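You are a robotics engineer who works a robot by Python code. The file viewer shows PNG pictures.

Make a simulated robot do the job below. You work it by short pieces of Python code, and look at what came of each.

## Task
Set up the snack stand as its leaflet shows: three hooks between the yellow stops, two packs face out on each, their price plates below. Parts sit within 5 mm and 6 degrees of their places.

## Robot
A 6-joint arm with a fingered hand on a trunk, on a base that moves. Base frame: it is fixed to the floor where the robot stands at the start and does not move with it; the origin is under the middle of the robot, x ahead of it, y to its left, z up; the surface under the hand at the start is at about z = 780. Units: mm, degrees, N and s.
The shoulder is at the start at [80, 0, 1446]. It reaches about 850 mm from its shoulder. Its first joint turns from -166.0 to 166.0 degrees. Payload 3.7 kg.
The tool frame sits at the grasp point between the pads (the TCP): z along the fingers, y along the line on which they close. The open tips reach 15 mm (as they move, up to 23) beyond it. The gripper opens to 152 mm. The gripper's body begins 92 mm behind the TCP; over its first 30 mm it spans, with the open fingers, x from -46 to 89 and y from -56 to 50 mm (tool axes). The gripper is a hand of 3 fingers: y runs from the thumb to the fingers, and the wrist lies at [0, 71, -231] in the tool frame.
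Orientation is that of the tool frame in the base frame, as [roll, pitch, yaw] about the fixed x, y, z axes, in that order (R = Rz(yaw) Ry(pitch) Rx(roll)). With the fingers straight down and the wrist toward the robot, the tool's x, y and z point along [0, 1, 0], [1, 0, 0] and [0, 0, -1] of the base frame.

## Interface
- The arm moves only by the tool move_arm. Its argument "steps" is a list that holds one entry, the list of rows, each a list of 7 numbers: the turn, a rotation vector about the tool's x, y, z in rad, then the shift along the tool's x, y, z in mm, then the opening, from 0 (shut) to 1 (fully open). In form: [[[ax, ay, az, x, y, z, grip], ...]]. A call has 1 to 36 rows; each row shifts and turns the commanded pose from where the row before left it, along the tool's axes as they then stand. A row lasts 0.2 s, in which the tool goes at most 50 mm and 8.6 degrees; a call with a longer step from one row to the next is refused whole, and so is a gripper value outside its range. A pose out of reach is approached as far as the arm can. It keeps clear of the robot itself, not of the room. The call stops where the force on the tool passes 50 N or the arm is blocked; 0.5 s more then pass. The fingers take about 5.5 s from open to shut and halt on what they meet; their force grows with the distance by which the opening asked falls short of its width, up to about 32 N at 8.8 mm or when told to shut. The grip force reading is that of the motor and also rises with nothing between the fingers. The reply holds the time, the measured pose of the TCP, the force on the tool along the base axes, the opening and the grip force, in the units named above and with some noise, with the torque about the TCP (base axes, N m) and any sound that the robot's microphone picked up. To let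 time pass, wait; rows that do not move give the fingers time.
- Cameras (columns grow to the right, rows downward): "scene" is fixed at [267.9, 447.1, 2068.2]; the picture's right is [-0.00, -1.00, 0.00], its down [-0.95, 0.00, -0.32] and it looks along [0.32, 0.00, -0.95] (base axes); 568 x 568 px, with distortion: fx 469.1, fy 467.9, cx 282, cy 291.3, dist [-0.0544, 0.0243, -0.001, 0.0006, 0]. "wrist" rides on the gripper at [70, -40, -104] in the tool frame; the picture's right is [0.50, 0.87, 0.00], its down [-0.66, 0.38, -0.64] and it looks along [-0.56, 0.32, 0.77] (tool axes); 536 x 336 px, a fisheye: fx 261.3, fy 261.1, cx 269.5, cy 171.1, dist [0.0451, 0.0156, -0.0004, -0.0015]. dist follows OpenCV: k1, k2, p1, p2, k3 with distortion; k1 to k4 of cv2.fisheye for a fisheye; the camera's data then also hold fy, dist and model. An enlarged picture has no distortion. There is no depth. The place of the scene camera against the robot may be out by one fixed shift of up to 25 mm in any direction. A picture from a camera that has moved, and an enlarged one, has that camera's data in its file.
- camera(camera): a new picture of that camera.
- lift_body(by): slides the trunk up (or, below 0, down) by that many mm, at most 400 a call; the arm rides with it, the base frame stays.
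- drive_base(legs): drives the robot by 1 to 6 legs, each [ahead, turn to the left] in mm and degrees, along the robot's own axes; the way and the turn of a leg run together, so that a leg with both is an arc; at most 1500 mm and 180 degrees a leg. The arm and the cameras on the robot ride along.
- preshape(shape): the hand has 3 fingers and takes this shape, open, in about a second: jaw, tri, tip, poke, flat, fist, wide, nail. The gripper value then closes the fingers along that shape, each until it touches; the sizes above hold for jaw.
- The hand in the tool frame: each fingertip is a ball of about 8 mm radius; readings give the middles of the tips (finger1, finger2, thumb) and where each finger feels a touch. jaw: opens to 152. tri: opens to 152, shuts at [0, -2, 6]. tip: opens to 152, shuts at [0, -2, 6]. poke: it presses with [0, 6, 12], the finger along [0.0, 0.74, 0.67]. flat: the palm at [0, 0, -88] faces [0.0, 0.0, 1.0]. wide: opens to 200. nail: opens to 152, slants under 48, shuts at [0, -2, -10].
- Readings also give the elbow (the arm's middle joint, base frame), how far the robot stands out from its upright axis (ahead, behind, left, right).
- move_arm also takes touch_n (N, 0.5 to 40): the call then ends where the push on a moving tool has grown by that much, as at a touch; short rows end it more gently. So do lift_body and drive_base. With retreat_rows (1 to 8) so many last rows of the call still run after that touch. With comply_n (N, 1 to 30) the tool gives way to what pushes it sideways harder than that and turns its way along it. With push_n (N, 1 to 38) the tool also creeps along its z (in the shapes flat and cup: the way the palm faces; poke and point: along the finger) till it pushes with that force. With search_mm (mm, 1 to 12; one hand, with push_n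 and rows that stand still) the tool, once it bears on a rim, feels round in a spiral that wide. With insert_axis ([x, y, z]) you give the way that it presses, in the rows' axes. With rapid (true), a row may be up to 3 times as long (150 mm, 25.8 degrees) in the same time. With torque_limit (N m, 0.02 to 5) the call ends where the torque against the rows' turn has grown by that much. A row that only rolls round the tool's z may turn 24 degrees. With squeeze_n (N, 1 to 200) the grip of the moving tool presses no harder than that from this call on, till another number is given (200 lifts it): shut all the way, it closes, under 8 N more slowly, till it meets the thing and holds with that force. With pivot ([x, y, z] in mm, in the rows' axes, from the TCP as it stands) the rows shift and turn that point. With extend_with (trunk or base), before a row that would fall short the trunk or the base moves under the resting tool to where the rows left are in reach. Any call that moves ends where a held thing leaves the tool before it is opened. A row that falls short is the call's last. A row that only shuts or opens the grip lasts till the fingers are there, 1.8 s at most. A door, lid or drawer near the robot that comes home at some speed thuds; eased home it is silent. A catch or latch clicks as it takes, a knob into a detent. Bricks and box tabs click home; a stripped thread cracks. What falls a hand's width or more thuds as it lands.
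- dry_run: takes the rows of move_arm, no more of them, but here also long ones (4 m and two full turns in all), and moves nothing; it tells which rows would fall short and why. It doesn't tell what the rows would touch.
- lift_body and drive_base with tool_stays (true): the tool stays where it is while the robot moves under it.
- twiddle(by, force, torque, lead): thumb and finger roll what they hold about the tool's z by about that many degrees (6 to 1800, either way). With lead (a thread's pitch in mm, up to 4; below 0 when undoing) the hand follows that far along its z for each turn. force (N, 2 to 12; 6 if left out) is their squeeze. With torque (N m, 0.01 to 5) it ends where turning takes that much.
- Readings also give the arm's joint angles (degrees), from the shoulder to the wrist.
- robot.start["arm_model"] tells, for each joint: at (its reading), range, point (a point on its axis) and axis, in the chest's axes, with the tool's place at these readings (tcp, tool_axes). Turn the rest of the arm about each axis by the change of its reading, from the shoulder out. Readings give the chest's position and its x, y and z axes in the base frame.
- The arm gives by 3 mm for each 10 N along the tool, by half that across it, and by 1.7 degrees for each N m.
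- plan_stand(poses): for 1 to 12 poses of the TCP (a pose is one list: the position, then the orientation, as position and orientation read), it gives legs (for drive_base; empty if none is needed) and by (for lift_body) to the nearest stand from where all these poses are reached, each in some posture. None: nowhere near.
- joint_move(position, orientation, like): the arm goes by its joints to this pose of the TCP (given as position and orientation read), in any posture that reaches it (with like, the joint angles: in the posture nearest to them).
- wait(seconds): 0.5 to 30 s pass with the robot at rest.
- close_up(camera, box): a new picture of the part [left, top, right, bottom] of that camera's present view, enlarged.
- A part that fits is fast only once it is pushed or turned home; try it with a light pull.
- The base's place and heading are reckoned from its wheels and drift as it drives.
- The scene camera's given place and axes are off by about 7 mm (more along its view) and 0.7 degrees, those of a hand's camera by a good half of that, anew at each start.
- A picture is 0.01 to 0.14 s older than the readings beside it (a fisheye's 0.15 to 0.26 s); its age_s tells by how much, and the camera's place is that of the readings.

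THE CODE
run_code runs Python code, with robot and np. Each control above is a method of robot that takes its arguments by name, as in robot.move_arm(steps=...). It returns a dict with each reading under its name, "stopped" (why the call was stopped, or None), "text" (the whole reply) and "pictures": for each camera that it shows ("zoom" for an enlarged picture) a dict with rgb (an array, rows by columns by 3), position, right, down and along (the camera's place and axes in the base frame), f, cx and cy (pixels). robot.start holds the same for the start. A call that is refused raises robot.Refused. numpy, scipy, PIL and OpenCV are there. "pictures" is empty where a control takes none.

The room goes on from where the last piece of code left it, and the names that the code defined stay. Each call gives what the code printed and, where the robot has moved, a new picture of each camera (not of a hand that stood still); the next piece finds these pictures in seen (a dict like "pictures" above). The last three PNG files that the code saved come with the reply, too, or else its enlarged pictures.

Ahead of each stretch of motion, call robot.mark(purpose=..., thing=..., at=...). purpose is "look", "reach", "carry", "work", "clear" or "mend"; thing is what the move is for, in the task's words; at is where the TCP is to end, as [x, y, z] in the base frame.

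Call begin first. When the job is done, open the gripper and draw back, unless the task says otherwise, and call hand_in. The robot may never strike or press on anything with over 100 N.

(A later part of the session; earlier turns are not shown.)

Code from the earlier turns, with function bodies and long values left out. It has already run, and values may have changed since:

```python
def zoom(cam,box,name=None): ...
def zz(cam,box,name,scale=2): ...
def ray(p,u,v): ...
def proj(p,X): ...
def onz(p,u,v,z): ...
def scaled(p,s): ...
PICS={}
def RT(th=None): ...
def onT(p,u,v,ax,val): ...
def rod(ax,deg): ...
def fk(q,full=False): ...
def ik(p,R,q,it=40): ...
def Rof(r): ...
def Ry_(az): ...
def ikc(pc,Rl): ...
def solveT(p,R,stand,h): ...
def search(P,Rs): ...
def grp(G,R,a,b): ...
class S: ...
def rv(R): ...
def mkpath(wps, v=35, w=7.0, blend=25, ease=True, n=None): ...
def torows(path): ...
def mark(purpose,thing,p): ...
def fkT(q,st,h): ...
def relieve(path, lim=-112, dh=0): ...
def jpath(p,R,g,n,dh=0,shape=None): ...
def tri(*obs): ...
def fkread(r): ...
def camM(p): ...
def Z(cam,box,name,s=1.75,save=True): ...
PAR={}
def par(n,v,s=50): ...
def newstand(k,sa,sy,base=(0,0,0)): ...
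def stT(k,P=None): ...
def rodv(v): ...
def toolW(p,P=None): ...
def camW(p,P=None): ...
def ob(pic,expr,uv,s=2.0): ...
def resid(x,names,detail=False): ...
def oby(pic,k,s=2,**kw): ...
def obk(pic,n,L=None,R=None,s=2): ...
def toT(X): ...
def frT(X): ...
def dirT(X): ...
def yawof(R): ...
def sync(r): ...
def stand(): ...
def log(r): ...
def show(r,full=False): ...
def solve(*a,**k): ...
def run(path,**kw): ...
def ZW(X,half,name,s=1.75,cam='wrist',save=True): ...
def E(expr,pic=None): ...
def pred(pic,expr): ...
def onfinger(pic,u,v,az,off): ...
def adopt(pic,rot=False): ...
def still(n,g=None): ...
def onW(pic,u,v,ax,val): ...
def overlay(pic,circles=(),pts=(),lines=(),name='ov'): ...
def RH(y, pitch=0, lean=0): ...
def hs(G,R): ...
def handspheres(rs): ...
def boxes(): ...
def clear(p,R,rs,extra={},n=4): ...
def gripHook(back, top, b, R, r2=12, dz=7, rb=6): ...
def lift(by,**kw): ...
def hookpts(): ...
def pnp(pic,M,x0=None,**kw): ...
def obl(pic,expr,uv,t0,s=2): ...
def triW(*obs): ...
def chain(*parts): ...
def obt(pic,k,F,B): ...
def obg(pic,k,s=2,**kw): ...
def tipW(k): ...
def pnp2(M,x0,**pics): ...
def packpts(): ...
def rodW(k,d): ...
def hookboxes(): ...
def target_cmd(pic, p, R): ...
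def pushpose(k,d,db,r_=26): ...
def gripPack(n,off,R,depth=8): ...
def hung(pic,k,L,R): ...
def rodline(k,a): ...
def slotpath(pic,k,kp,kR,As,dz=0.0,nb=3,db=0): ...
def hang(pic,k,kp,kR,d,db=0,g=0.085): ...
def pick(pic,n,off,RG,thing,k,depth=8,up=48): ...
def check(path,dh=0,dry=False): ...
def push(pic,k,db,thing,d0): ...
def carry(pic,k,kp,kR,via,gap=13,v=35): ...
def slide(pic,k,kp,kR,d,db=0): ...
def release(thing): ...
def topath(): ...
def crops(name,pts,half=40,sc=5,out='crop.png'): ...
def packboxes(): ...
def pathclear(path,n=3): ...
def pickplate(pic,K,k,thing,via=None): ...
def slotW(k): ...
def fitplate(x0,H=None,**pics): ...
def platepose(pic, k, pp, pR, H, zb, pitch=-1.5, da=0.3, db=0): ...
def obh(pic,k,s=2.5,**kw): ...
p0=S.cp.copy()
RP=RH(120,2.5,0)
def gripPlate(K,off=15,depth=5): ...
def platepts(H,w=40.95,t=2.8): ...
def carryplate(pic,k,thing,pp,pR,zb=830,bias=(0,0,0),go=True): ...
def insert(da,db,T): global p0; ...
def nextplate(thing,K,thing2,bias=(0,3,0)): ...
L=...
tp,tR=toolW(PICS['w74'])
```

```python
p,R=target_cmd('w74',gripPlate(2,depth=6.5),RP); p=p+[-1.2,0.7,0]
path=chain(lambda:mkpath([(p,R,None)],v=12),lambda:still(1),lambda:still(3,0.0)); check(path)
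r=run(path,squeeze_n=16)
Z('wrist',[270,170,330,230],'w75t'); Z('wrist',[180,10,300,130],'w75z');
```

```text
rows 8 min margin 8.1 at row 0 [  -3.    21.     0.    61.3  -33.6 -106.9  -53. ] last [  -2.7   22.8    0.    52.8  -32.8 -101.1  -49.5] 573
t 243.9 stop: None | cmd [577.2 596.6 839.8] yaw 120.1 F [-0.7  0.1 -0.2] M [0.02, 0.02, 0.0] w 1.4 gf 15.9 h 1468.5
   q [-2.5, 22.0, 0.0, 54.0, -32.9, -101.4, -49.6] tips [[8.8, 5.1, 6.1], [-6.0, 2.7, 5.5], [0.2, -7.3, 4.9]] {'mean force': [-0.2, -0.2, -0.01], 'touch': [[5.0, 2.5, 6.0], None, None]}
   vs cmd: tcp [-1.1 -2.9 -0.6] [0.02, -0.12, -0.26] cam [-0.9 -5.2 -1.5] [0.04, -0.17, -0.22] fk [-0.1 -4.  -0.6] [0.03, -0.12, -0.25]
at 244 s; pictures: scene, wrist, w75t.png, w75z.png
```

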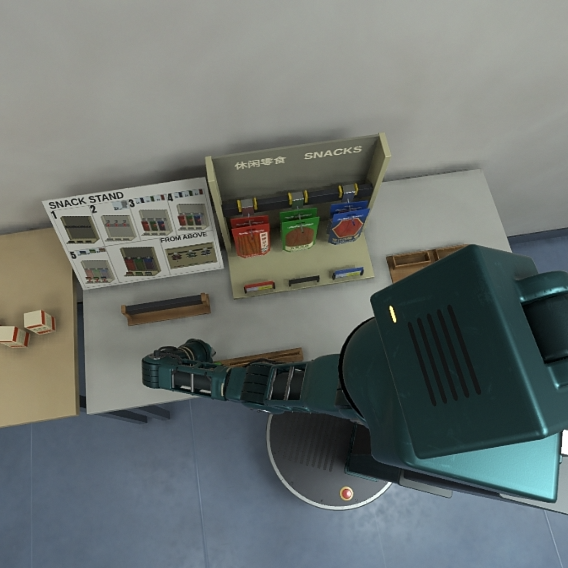

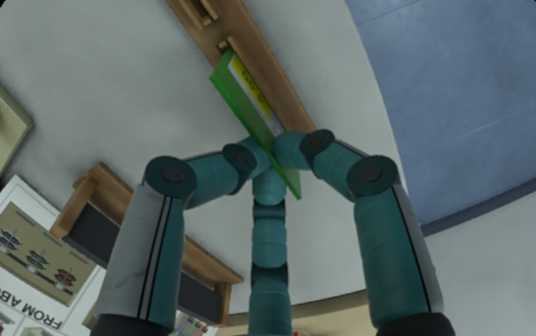

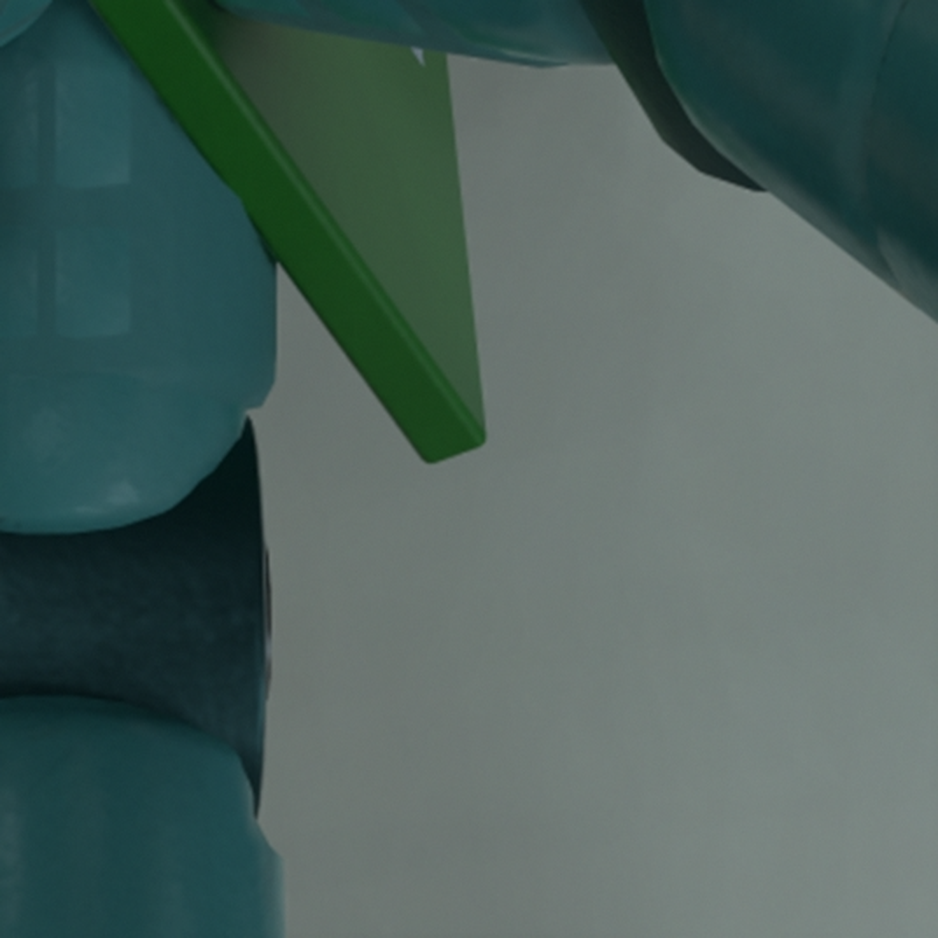

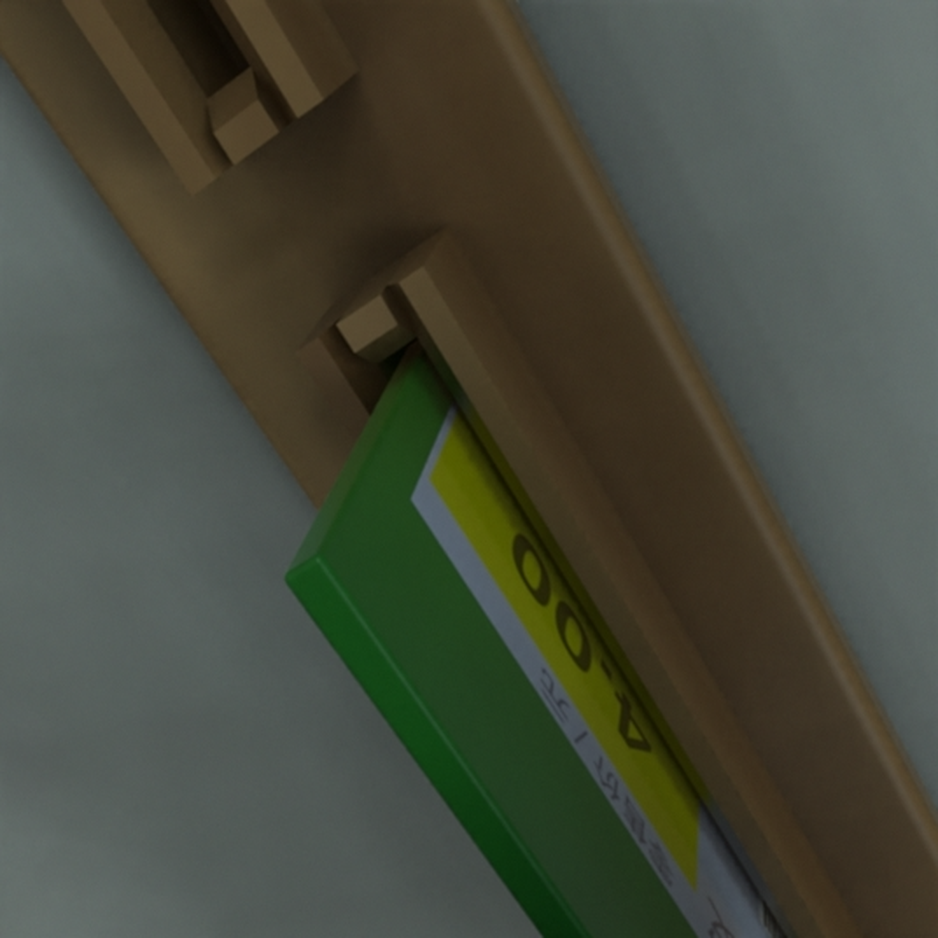

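```python
pp,pR,PH=fitplate(S.cp+[-4,-15,0],H=53,w75z=dict(TRb=(283,578),TRf=(321,552),lTR=(411,499),yT=(696,889)),w75t=dict(TLf=(488,441),TLb=(427,466),lTL=(423,65)))
tp,tR=toolW(PICS['w75z']); print(pp-tp,tp-S.cp)
def carryplate(pic,k,thing,pp,pR,zb=830,bias=(0,0,0),go=True,pitch=-1.8):
    (hv,R),_=platepose(pic,k,pp,pR,53,zb,pitch,0); hv=hv+np.array(bias); print(hv,np.round(R[:,2],3).tolist(),yawof(R))
    path=chain(lambda:mkpath([(S.cp+[0,0,22],None,None)],n=3,ease=False),lambda:mkpath([(S.cp+[0,0,12],None,None),(hv+[-24,6,14],R,None),(hv+[-2,0,5],None,None)],v=35,blend=40),lambda:[(hv+[0,0,2],S.cR,0.0),(hv+[0,0,.5],S.cR,0.0),(hv,S.cR,0.0)])
    check(path); print(pathclear(path))
    if not go: print([np.round(x[0]).astype(int).tolist() for x in path]); return
    mark('carry',thing,hv-[0,0,zb-791]); return run(path)
carryplate('w75z',1,'green price plate',pp,pR,zb=830,bias=(-1.5,-1.5,0),go=False,pitch=0)
```

```text
top [572.4 578.  840.3] rot [-0.  -1.2 -0.1] H,w,t [53.0, 40.98, 2.89] sd [0.1 0.1 0.3 0.3 0.2 0.1 0.1 0.1 0.1] res [-0.0, -0.8, 0.1, 0.7, -0.3, 0.1, 0.4, -0.2, 0.3, 0.2, -0.3, -0.4, -0.2, 0.3, 0.0, 0.2, 0.5]
bottom R/M/L [array([573.4, 537. , 787.3]), array([573.4, 578. , 787.3]), array([573.5, 619. , 787.2])]
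[ -3.9 -13.3   1.9] [-0.9 -5.2 -1.5]
[780.6 291.6 882.5] [0.022, 0.0, -1.0] 120.18103946718111
rows 19 min margin 6.2 at row 4 [   0.7   16.9    0.    70.3  -35.7 -108.8  -59.2] last [  54.    11.3    0.    80.1  -38.8  -78.7 -104.1] 509
[('tip1', (12.6, 'body', 16)), ('rod1', (24.2, 'body', 16)), ('pack1', (30.2, 'body', 16))]
[[577, 597, 847], [577, 597, 854], [577, 597, 862], [578, 595, 873], [592, 572, 876], [609, 543, 878], [627, 514, 880], [644, 485, 882], [661, 456, 884], [679, 427, 887], [696, 398, 889], [714, 369, 891], [731, 340, 893], [748, 311, 895], [766, 295, 892], [779, 292, 887], [781, 292, 884], [781, 292, 883], [781, 292, 882]]
at 244 s; pictures: none, as the robot has not moved
```

```python
r=carryplate('w75z',1,'green price plate',pp,pR,zb=830,bias=(-2,-3,0),pitch=0)
Z('wrist',[270,170,330,230],'w76t');Z('scene',[280,255,340,305],'s76'); Z('wrist',[180,10,300,130],'w76z');
```

```text
[780.1 290.1 882.5] [0.022, 0.0, -1.0] 120.18103946718111
rows 19 min margin 6.1 at row 4 [   0.7   16.9    0.    70.3  -35.7 -108.9  -59.2] last [  54.2   11.2    0.    80.3  -38.7  -78.6 -104.3] 509
[('tip1', (12.7, 'body', 16)), ('rod1', (24.4, 'body', 16)), ('pack1', (30.7, 'body', 16))]
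t 248.0 stop: None | cmd [780.1 290.1 882.5] yaw 120.2 F [-0.2  1.  -0.7] M [-0.02, 0.04, 0.03] w 1.5 gf 15.8 h 1468.5
   q [54.8, 10.8, 0.0, 80.6, -38.7, -77.7, -104.6] tips [[8.8, 5.1, 6.1], [-6.0, 2.7, 5.5], [0.2, -7.3, 4.9]] {'touch': [[5.3, 3.4, 5.9], None, None]}
   vs cmd: tcp [ 1.  -3.5  0.2] [0.15, -0.37, 0.18] cam [ 0.6 -2.5  0.6] [0.22, -0.56, 0.22] fk [ 0.5 -3.6 -0.8] [0.1, -0.41, 0.18]
at 248 s; pictures: scene, wrist, w76t.png, s76.png, w76z.png
```

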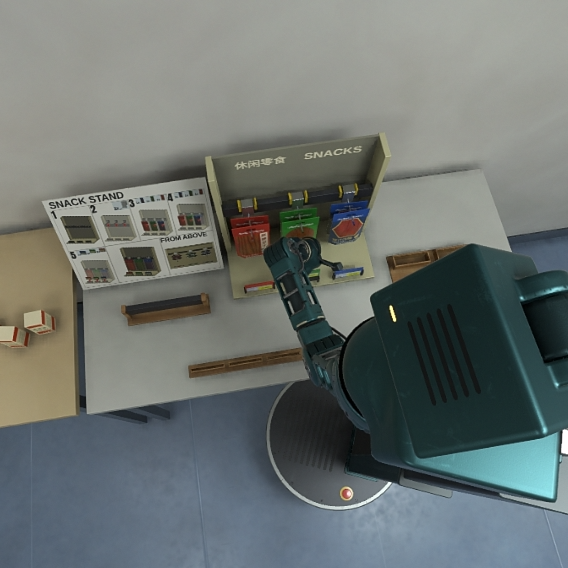

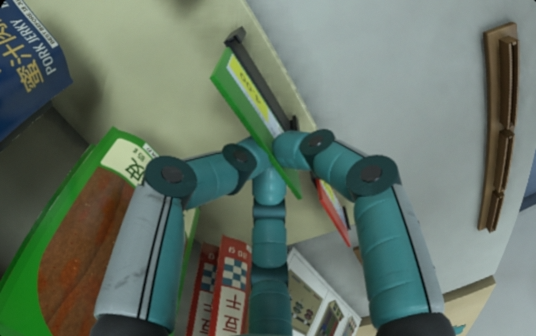

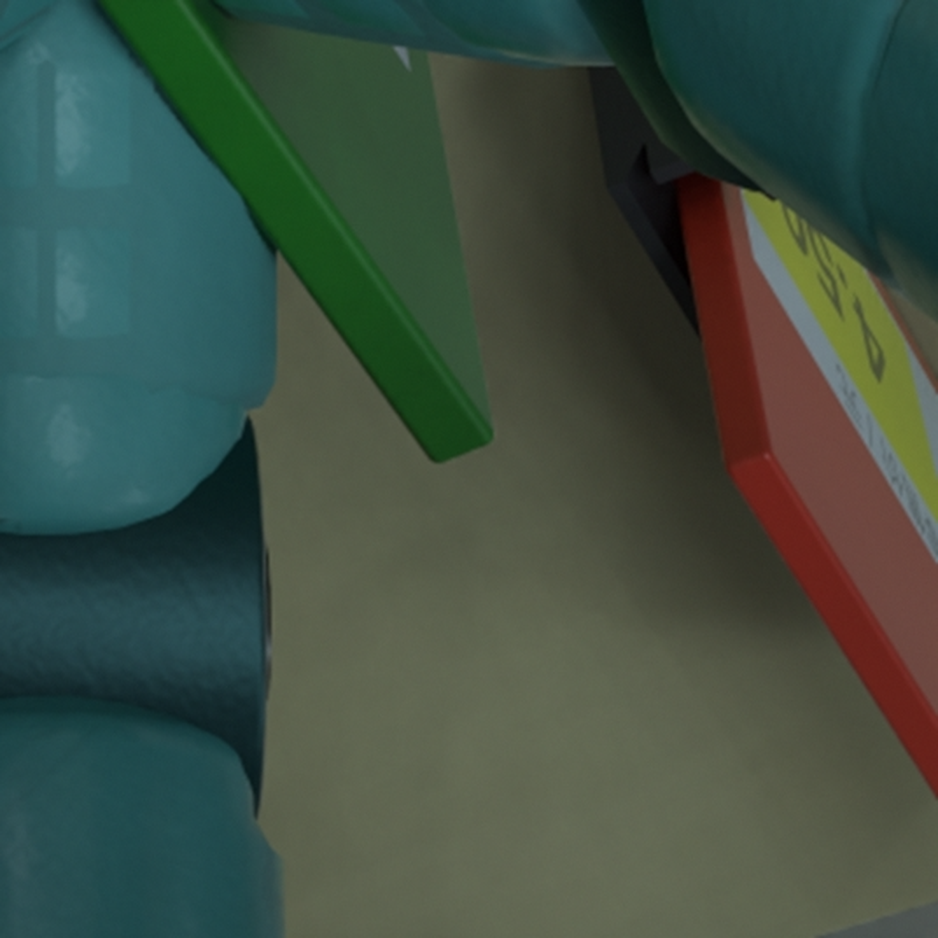

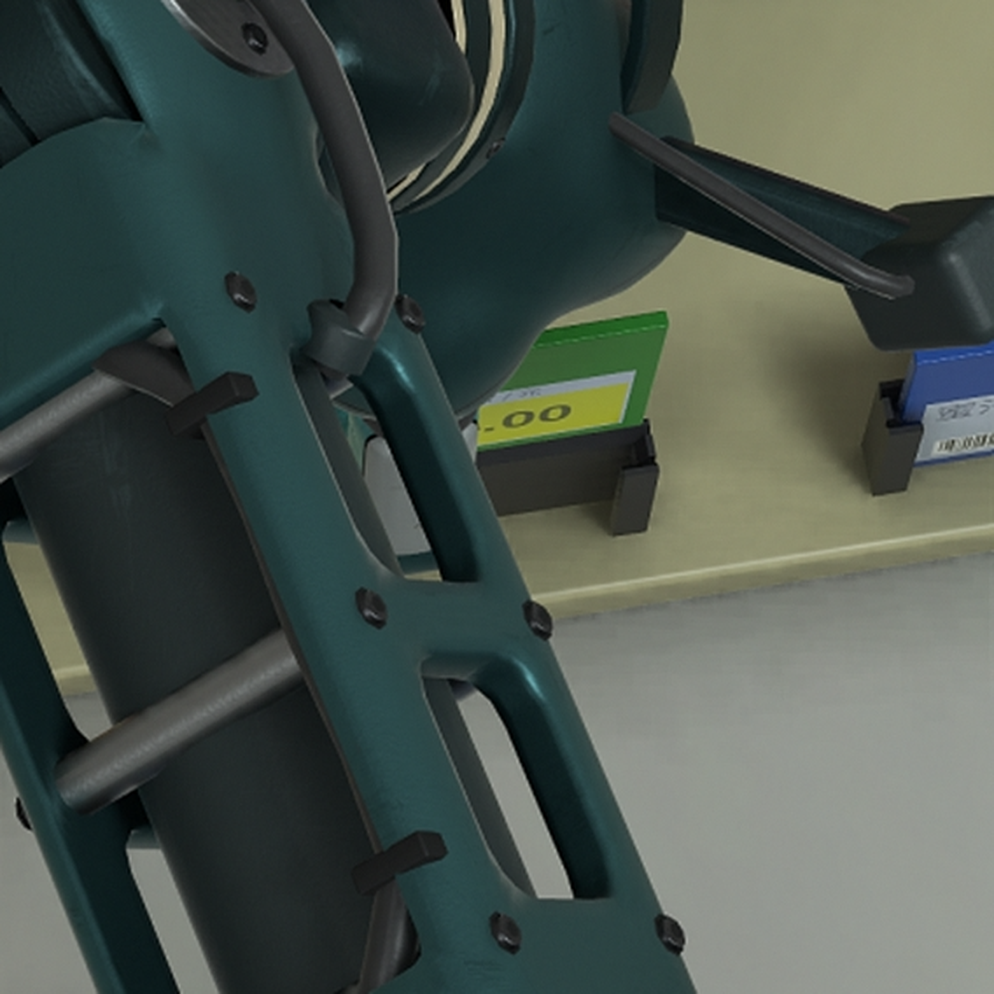

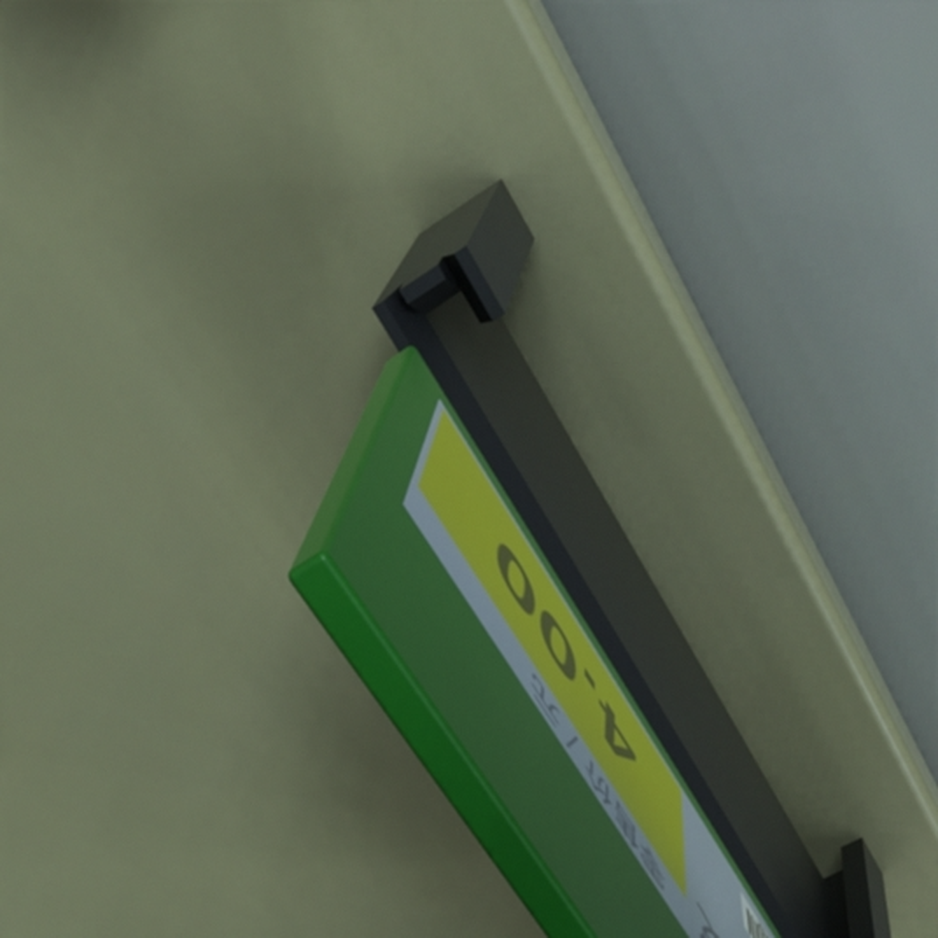

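```python
obh('w76z',1,tb=(372,308),tf=(466,246),bf=(501,179),bi=(535,239),Li=(861,837),Lb=(882,873))
ob('w76t','(oa+od,sb+yp-ow,oz)',(608,188),5)
for e,uv in [('(oa+od,sb-ow,oz)',(650,418.5)),('(oa,sb-ow,sz)',(646.5,531.5))]: print(pred('s76',e),uv); ob('s76',e,uv,2)
solve(('o','sz','sb','yp'))
d76=dict(w76z=dict(TRb=(286,575),TRf=(325,550),BRf=(412.5,343),BRb=(386,361),lTR=(403,504),lBR=(439.5,399),yT=(686,895)),w76t=dict(TLf=(496,440),TLb=(435,466),lTL=(411,70)))
pp,pR,PH=fitplate(S.cp+[-4,-15,0],H=53,**d76)
pp2,pR2,PH=fitplate(S.cp+[-4,-15,0],H=53,s76=dict(TRb=(666,309),TRf=(669.5,324),BRf=(642.5,424.5)),**d76)
tp,tR=toolW(PICS['w76z']); print('slot',slotW(1),'tool',tp,np.round(tR[:,2],3).tolist(),clear(tp,tR,(7,7,7),packboxes(),2))
```

```text
[647.9 418. ] (650, 418.5)
[645.3 531. ] (646.5, 531.5)
chi2 603.4 n 1352
sb=274.6(0.5), sz=791.4(0.7), sback=968.8(0.7), yp=130.11, oa=772.4(0.5), ow=44.57, oz=821.9(0.7), od=9.80
  bad hold1 (oa,sb+yp-ow,oz) [0.4 5.3]
  bad w4 (ha,hb1-hw,hz) [-3.   5.2]
  bad w9 (ha,hb1-hw,hz) [-1.3  5. ]
  bad w42 (sf,sb-sw,sz) [2.6 8.3]
  bad w52 (sf,sb-sw,sz) [3.1 7.8]
top [776.6 273.7 884.3] rot [ 0.1 -3.   0.5] H,w,t [52.99, 40.97, 2.84] sd [0.1 0.1 0.2 0.1 0.1 0.1 0.1 0.1 0.1] res [0.4, -0.1, -0.3, 0.3, 0.5, -0.4, -0.3, -0.0, -0.2, -0.1, -0.3, 0.6, 0.5, -0.7, 0.1, 0.0, -0.1, -0.3, -0.3, 0.8, -0.1, 0.1, 0.2]
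bottom R/M/L [array([779.7, 232.8, 831.3]), array([779.4, 273.8, 831.4]), array([779.1, 314.8, 831.5])]
top [776.6 273.6 884.3] rot [ 0.1 -3.   0.4] H,w,t [52.99, 40.97, 2.85] sd [0.1 0.1 0.2 0.1 0.1 0.1 0.1 0.1 0.1] res [-0.5, -1.3, -0.6, -0.6, -1.0, -1.6, 0.5, -0.3, -0.0, 0.0, 0.6, -0.7, -0.2, -0.3, -0.1, -0.3, -0.2, 0.4, 0.6, -0.8, 0.2, 0.1, -0.1, -0.2, -0.3, 0.9, -0.1, 0.1, 0.3]
bottom R/M/L [array([779.7, 232.8, 831.3]), array([779.4, 273.8, 831.4]), array([779.1, 314.8, 831.5])]
slot [777.3 274.6 821.9] tool [780.7 287.  882.2] [0.032, 0.002, -0.999] [('tip1', (12.7, 'body')), ('rod1', (24.5, 'body'))]
at 248 s; pictures: none, as the robot has not moved
```

```python
(p,R),(pt_,Rt)=platepose('w76z',1,pp2,pR2,53,825,-2.2,0.3,0.2); print(clear(pt_,Rt,(7,7,7),packboxes(),2))
z0=S.cp[2]; T=825-791.3
zs=[2,5,9]+list(np.linspace(9,T-5,5)[1:])+[T-2.3,T-.5,T+1,T+2.3,T+3.4,T+4.5,T+5.5]
path=mkpath([(p+[0,0,2],R,None)],n=2,ease=False)+[(p,R,0.0)]+[(p-[0,0,z],R,0.0) for z in zs]; check(path)
r=robot.move_arm(steps=[torows(path)],touch_n=4); S.cp,S.cR=path[-1][0].copy(),R.copy(); show(r)
if r['stopped']: S.cp=np.array([p[0],p[1],S.mp[2]])
print('travel',S.mp[2]-z0)
Z('wrist',[270,170,330,230],'w77t');Z('scene',[280,255,340,305],'s77'); Z('wrist',[180,10,300,130],'w77z');
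```

```text
[('tip1', (12.2, 'body')), ('rod1', (24.3, 'body'))]
rows 17 min margin 31.8 at row 16 [ 54.   13.5   0.   67.  -40.5 -71.2 -97.1] last [ 54.   13.5   0.   67.  -40.5 -71.2 -97.1] 544
t 251.7 stop: stopped in row 16: the force on the tool changed by as much as was asked; the commanded pose now lies on the row's line, as far along as the tool got | cmd [779.1 291.3 836.8] yaw 119.7 F [ 1.6 -0.6 -0.6] M [0.02, 0.04, 0.0] w 1.9 gf 15.8 h 1468.5
   q [54.7, 12.9, 0.0, 68.8, -40.3, -71.3, -98.2] tips [[8.8, 5.1, 6.1], [-6.0, 2.7, 5.5], [0.2, -7.3, 4.9]] {'touch': [[4.8, 3.6, 6.5], [-2.1, 2.4, 4.7], None], 'stopped in row 16': "the force on the tool changed by as much as was asked; the commanded pose now lies on the row's line, as far along as the tool got"}
   vs cmd: tcp [ 3.  -3.7  3.7] [0.05, -0.63, 0.12] cam [ 1.5 -3.5  4.9] [0.19, -0.38, 0.04] fk [ 0.8 -4.4  4.3] [0.12, -0.39, 0.02]
travel -41.397327194733066
at 252 s; pictures: scene, wrist, w77t.png, s77.png, w77z.png
```

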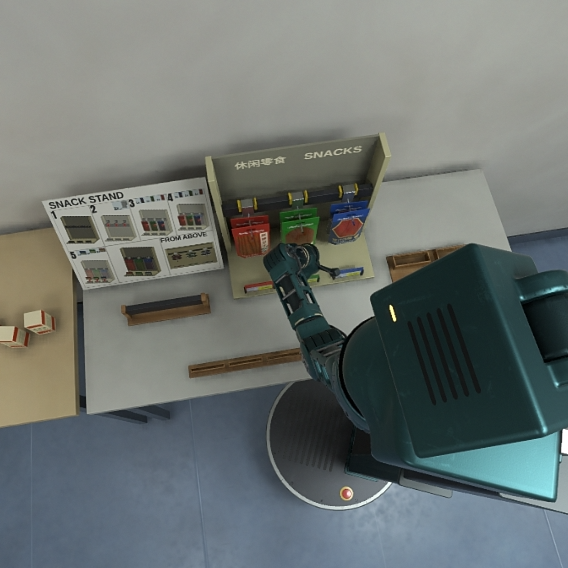

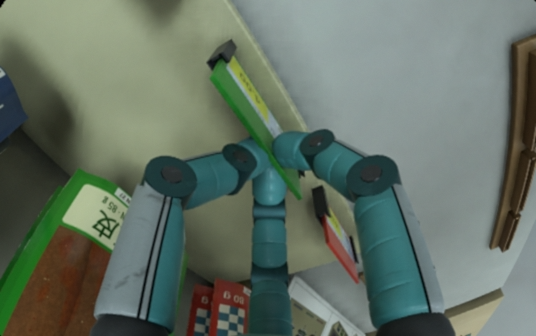

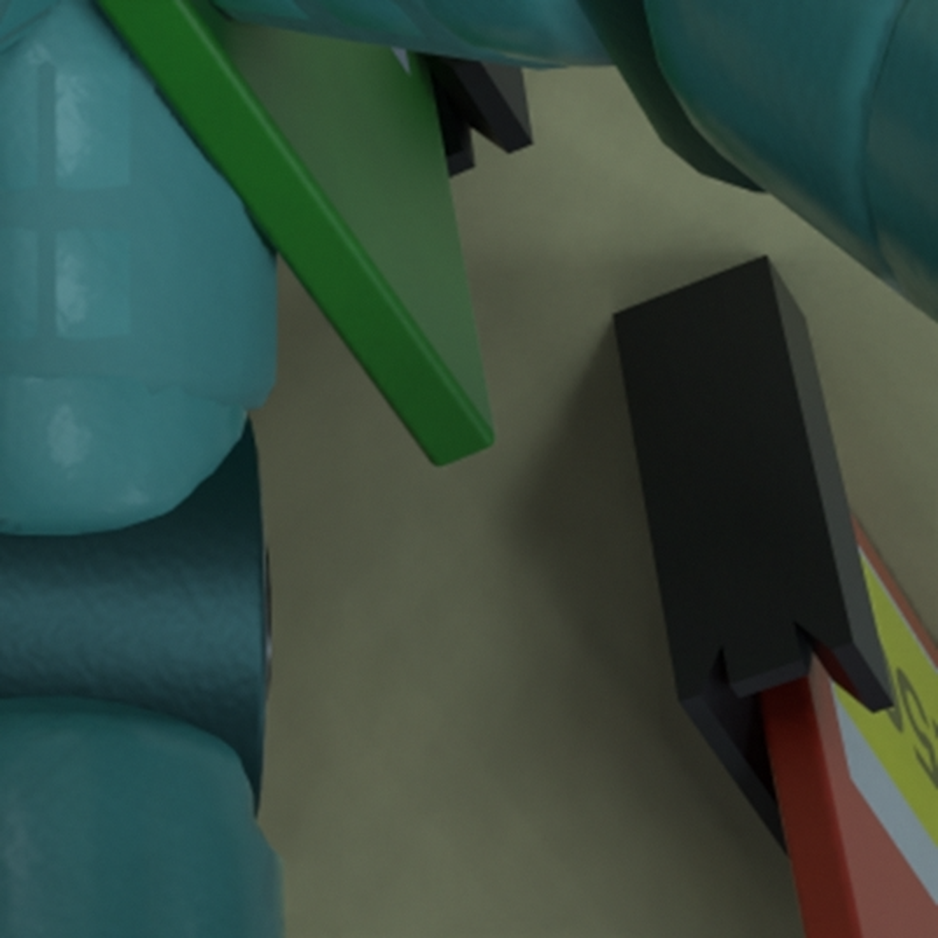

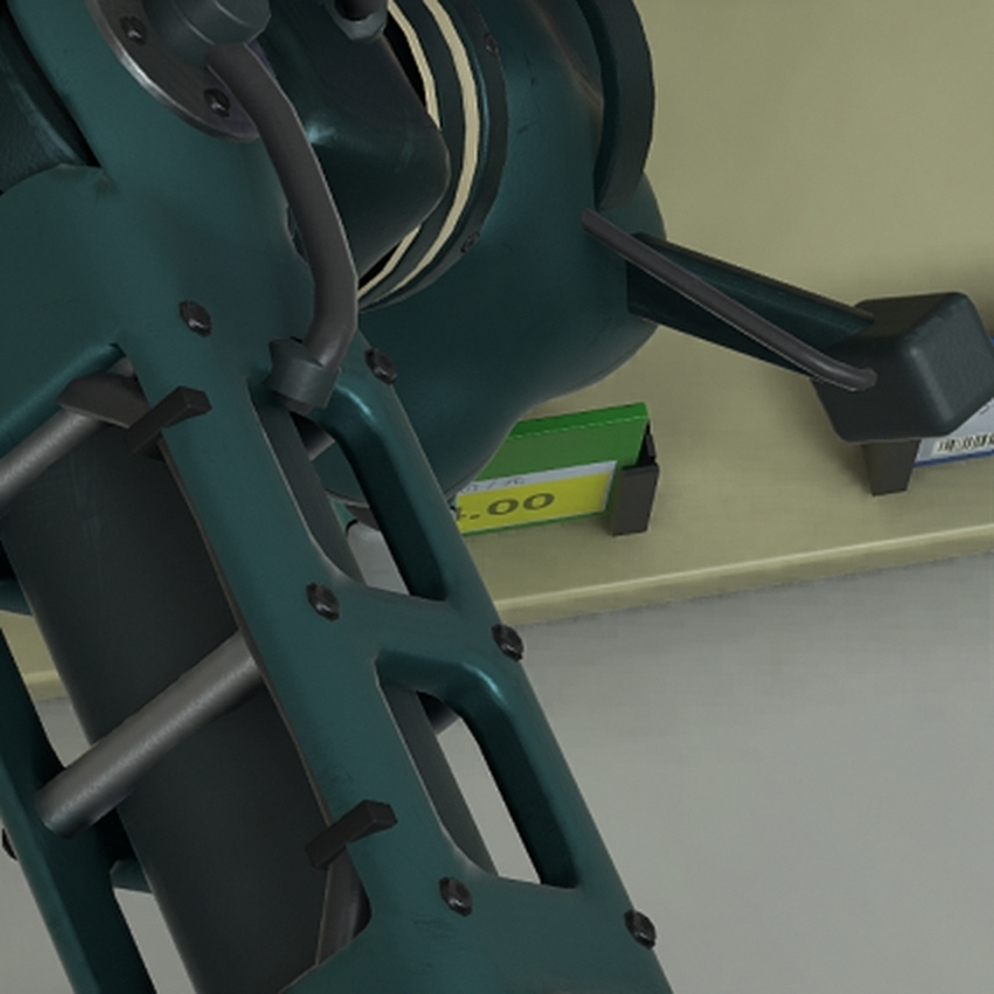

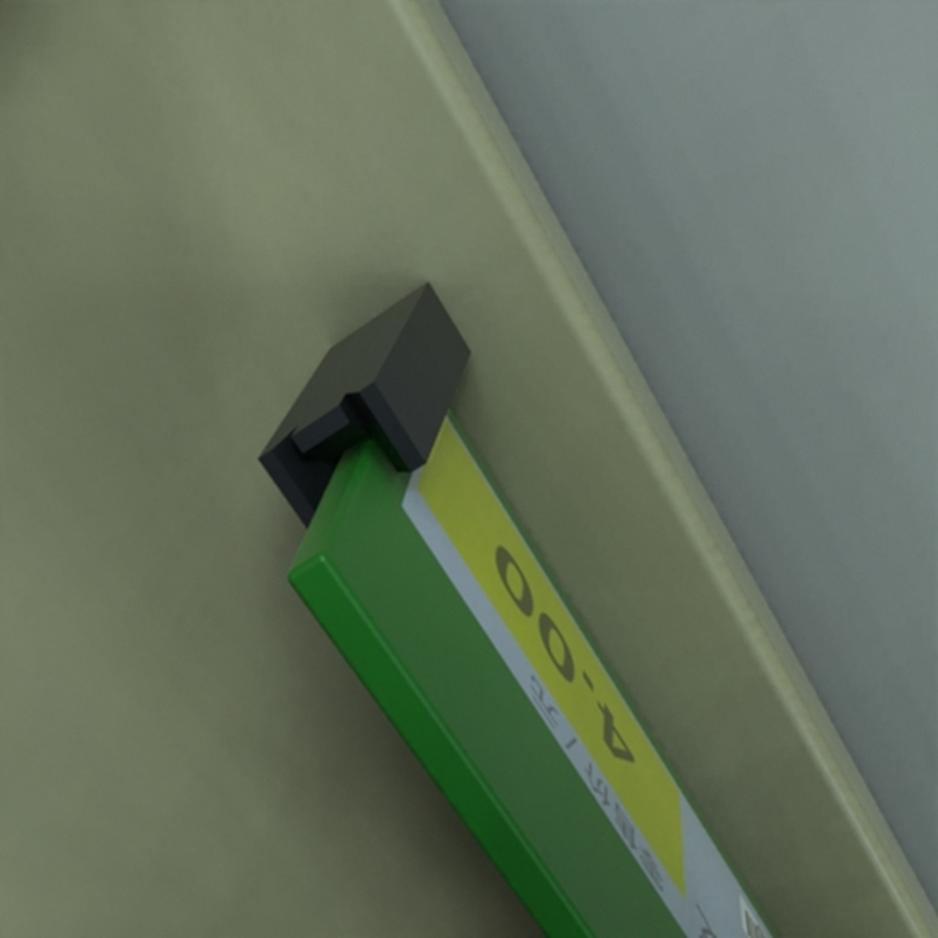

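```python
end=np.array([605,350,915.])
path=chain(lambda:still(2,0.083),lambda:mkpath([(S.cp+[-1,0,24],None,None)],n=3,ease=False),lambda:mkpath([(S.cp+[-6,0,10],None,0.083),(S.cp+[-45,10,22],None,0.15),(end,RP,0.6)],v=22,blend=30))
check(path,dry=True); print(pathclear(path))
mark('clear','green price plate',end)
r=run(path)
r=robot.wait(seconds=1); show(r)
Z('scene',[195,125,400,310],'s78'); Z('scene',[215,185,325,265],'s78a'); Z('scene',[275,175,385,255],'s78b');
```

```text
rows 16 min margin 13.2 at row 15 [  28.4  -13.     0.   114.   -42.1 -101.8  -90.2] last [  28.4  -13.     0.   114.   -42.1 -101.8  -90.2] 393
every row is in reach
[('tip1', (13.9, 'body', 4)), ('rod1', (25.2, 'body', 4)), ('pack1', (30.1, 'body', 0))]
t 256.0 stop: None | cmd [605. 350. 915.] yaw 120.0 F [-0.1 -0.2 -0.5] M [-0.01, 0.0, 0.01] w 88.6 gf 0.0 h 1468.5
   q [29.3, -12.9, 0.0, 113.7, -42.3, -100.9, -90.8] tips [[45.4, 26.3, 5.5], [-45.4, 25.7, 5.8], [0.4, -53.2, 6.2]] {}
   vs cmd: tcp [ 2.7 -2.9 -1.1] [-0.25, -0.07, 0.14] cam [ 2.3 -2.  -0.4] [-0.18, 0.02, 0.04] fk [ 2.2 -3.  -0.9] [-0.19, -0.08, 0.12]
t 257.0 stop: None | cmd [605. 350. 915.] yaw 120.0 F [ 0.4 -0.5  0.3] M [0.02, -0.02, 0.02] w 90.9 gf 0.1 h 1468.5
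   q [29.4, -12.9, 0.0, 113.7, -42.2, -100.9, -90.9] tips [[45.6, 26.6, 7.3], [-46.5, 27.1, 6.2], [-0.5, -54.2, 5.9]] {'mean force': [0.52, -0.11, 0.01]}
   vs cmd: tcp [ 2.5 -2.9 -1.1] [-0.21, 0.07, 0.14] cam [ 2.1 -1.9 -0.3] [-0.12, 0.07, 0.06] fk [ 2.  -3.2 -1. ] [-0.15, 0.03, 0.12]
at 257 s; pictures: scene, wrist, s78.png, s78a.png, s78b.png
```

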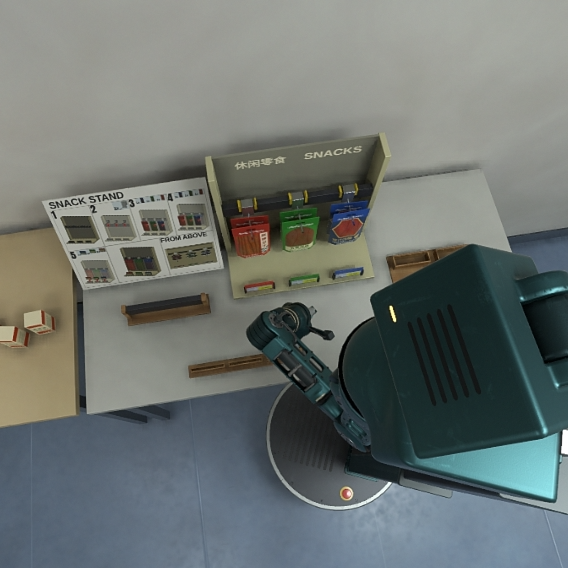

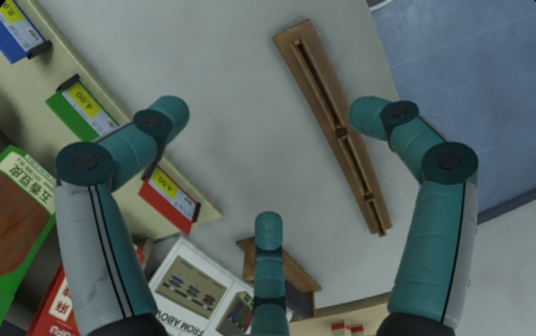

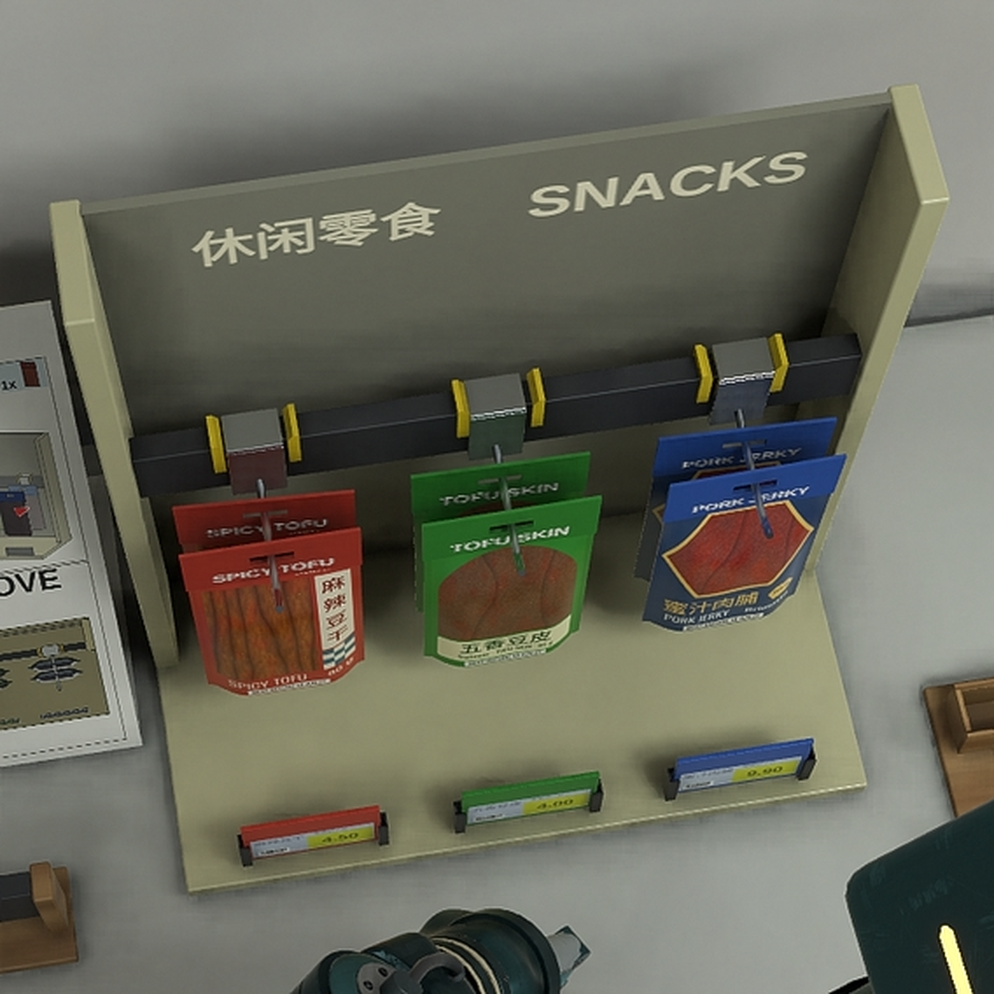

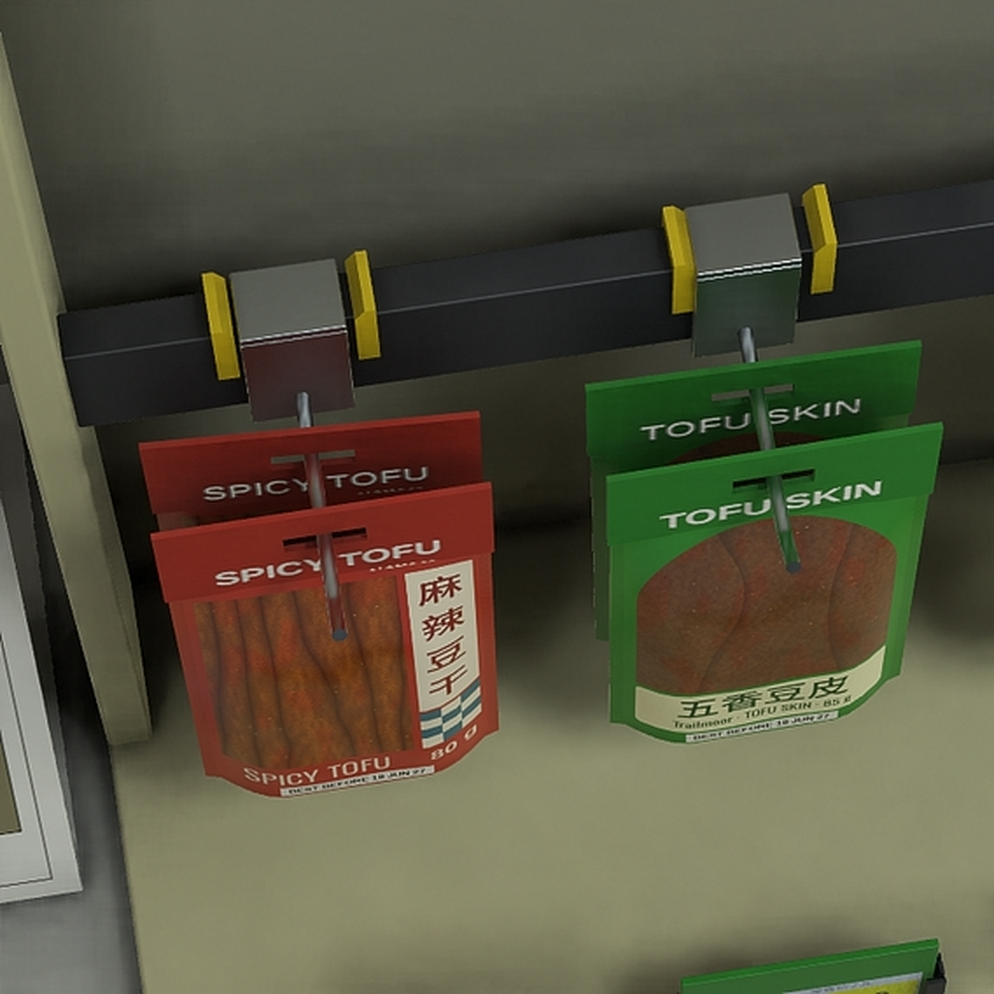

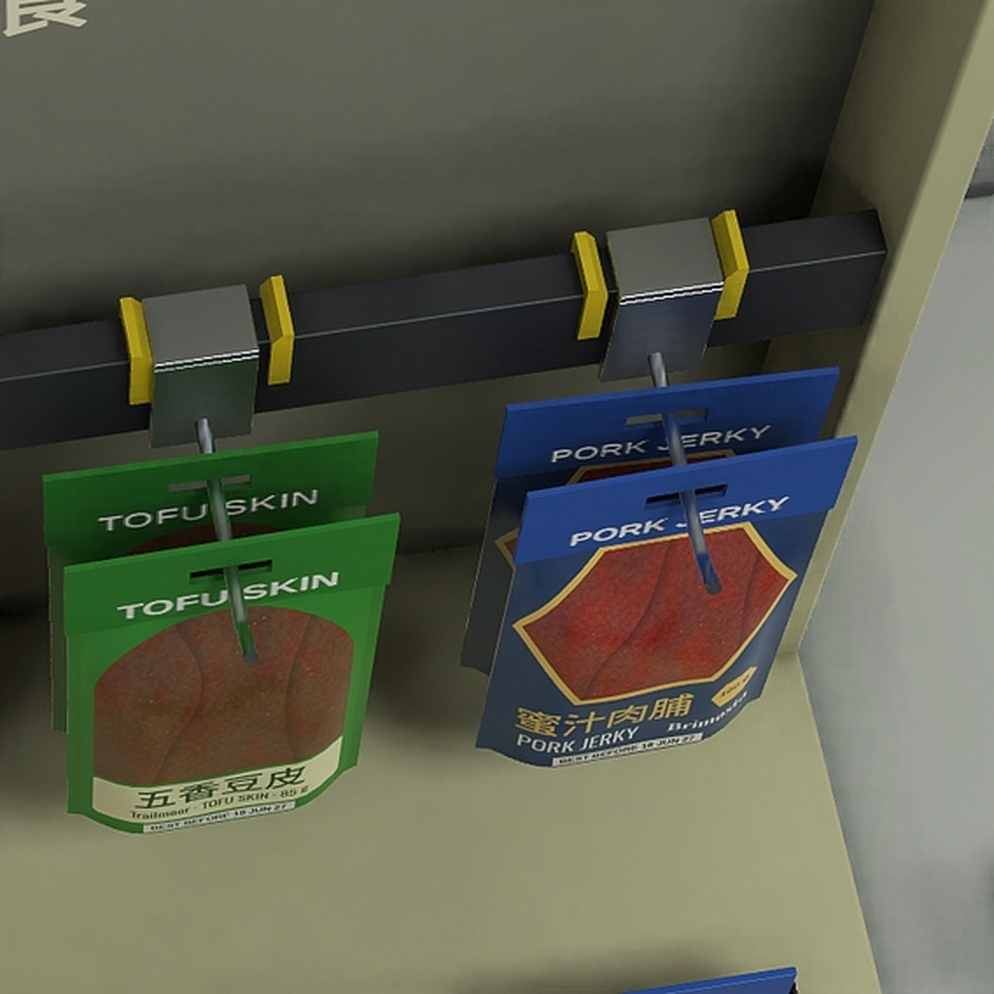

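```python
hung('s78a',2,(139,443),(480,411)); hung('s78a',2,(151,533),(491,481)); hung('s78a',1,(585,383),(921,340)); hung('s78a',1,(607,475),(943,422)); hung('s78b',0,(506,404),(839,367)); hung('s78b',0,(526,491),(857,435))
print('hooks off',[round(PAR['gb%d'%k]-PAR['sb']-(k-1)*130,1) for k in range(3)])
Z('scene',[160,232,222,280],'fin_above'); Z('scene',[280,255,330,305],'fin_green'); Z('wrist',[0,0,240,240],'fin_w');
```

```text
hook 2 from face 18.6 side -0.1 yaw -3.3 width 96.3
hook 2 from face 43.9 side 0.2 yaw 0.3 width 96.1
hook 1 from face 18.4 side 3.0 yaw -1.2 width 96.3
hook 1 from face 46.5 side 1.7 yaw 0.6 width 96.1
hook 0 from face 18.6 side -0.9 yaw -2.2 width 96.3
hook 0 from face 43.9 side -1.0 yaw 1.3 width 96.4
hooks off [-1.0, 1.9, 0.7]
at 257 s; pictures: fin_above.png, fin_green.png, fin_w.png
```

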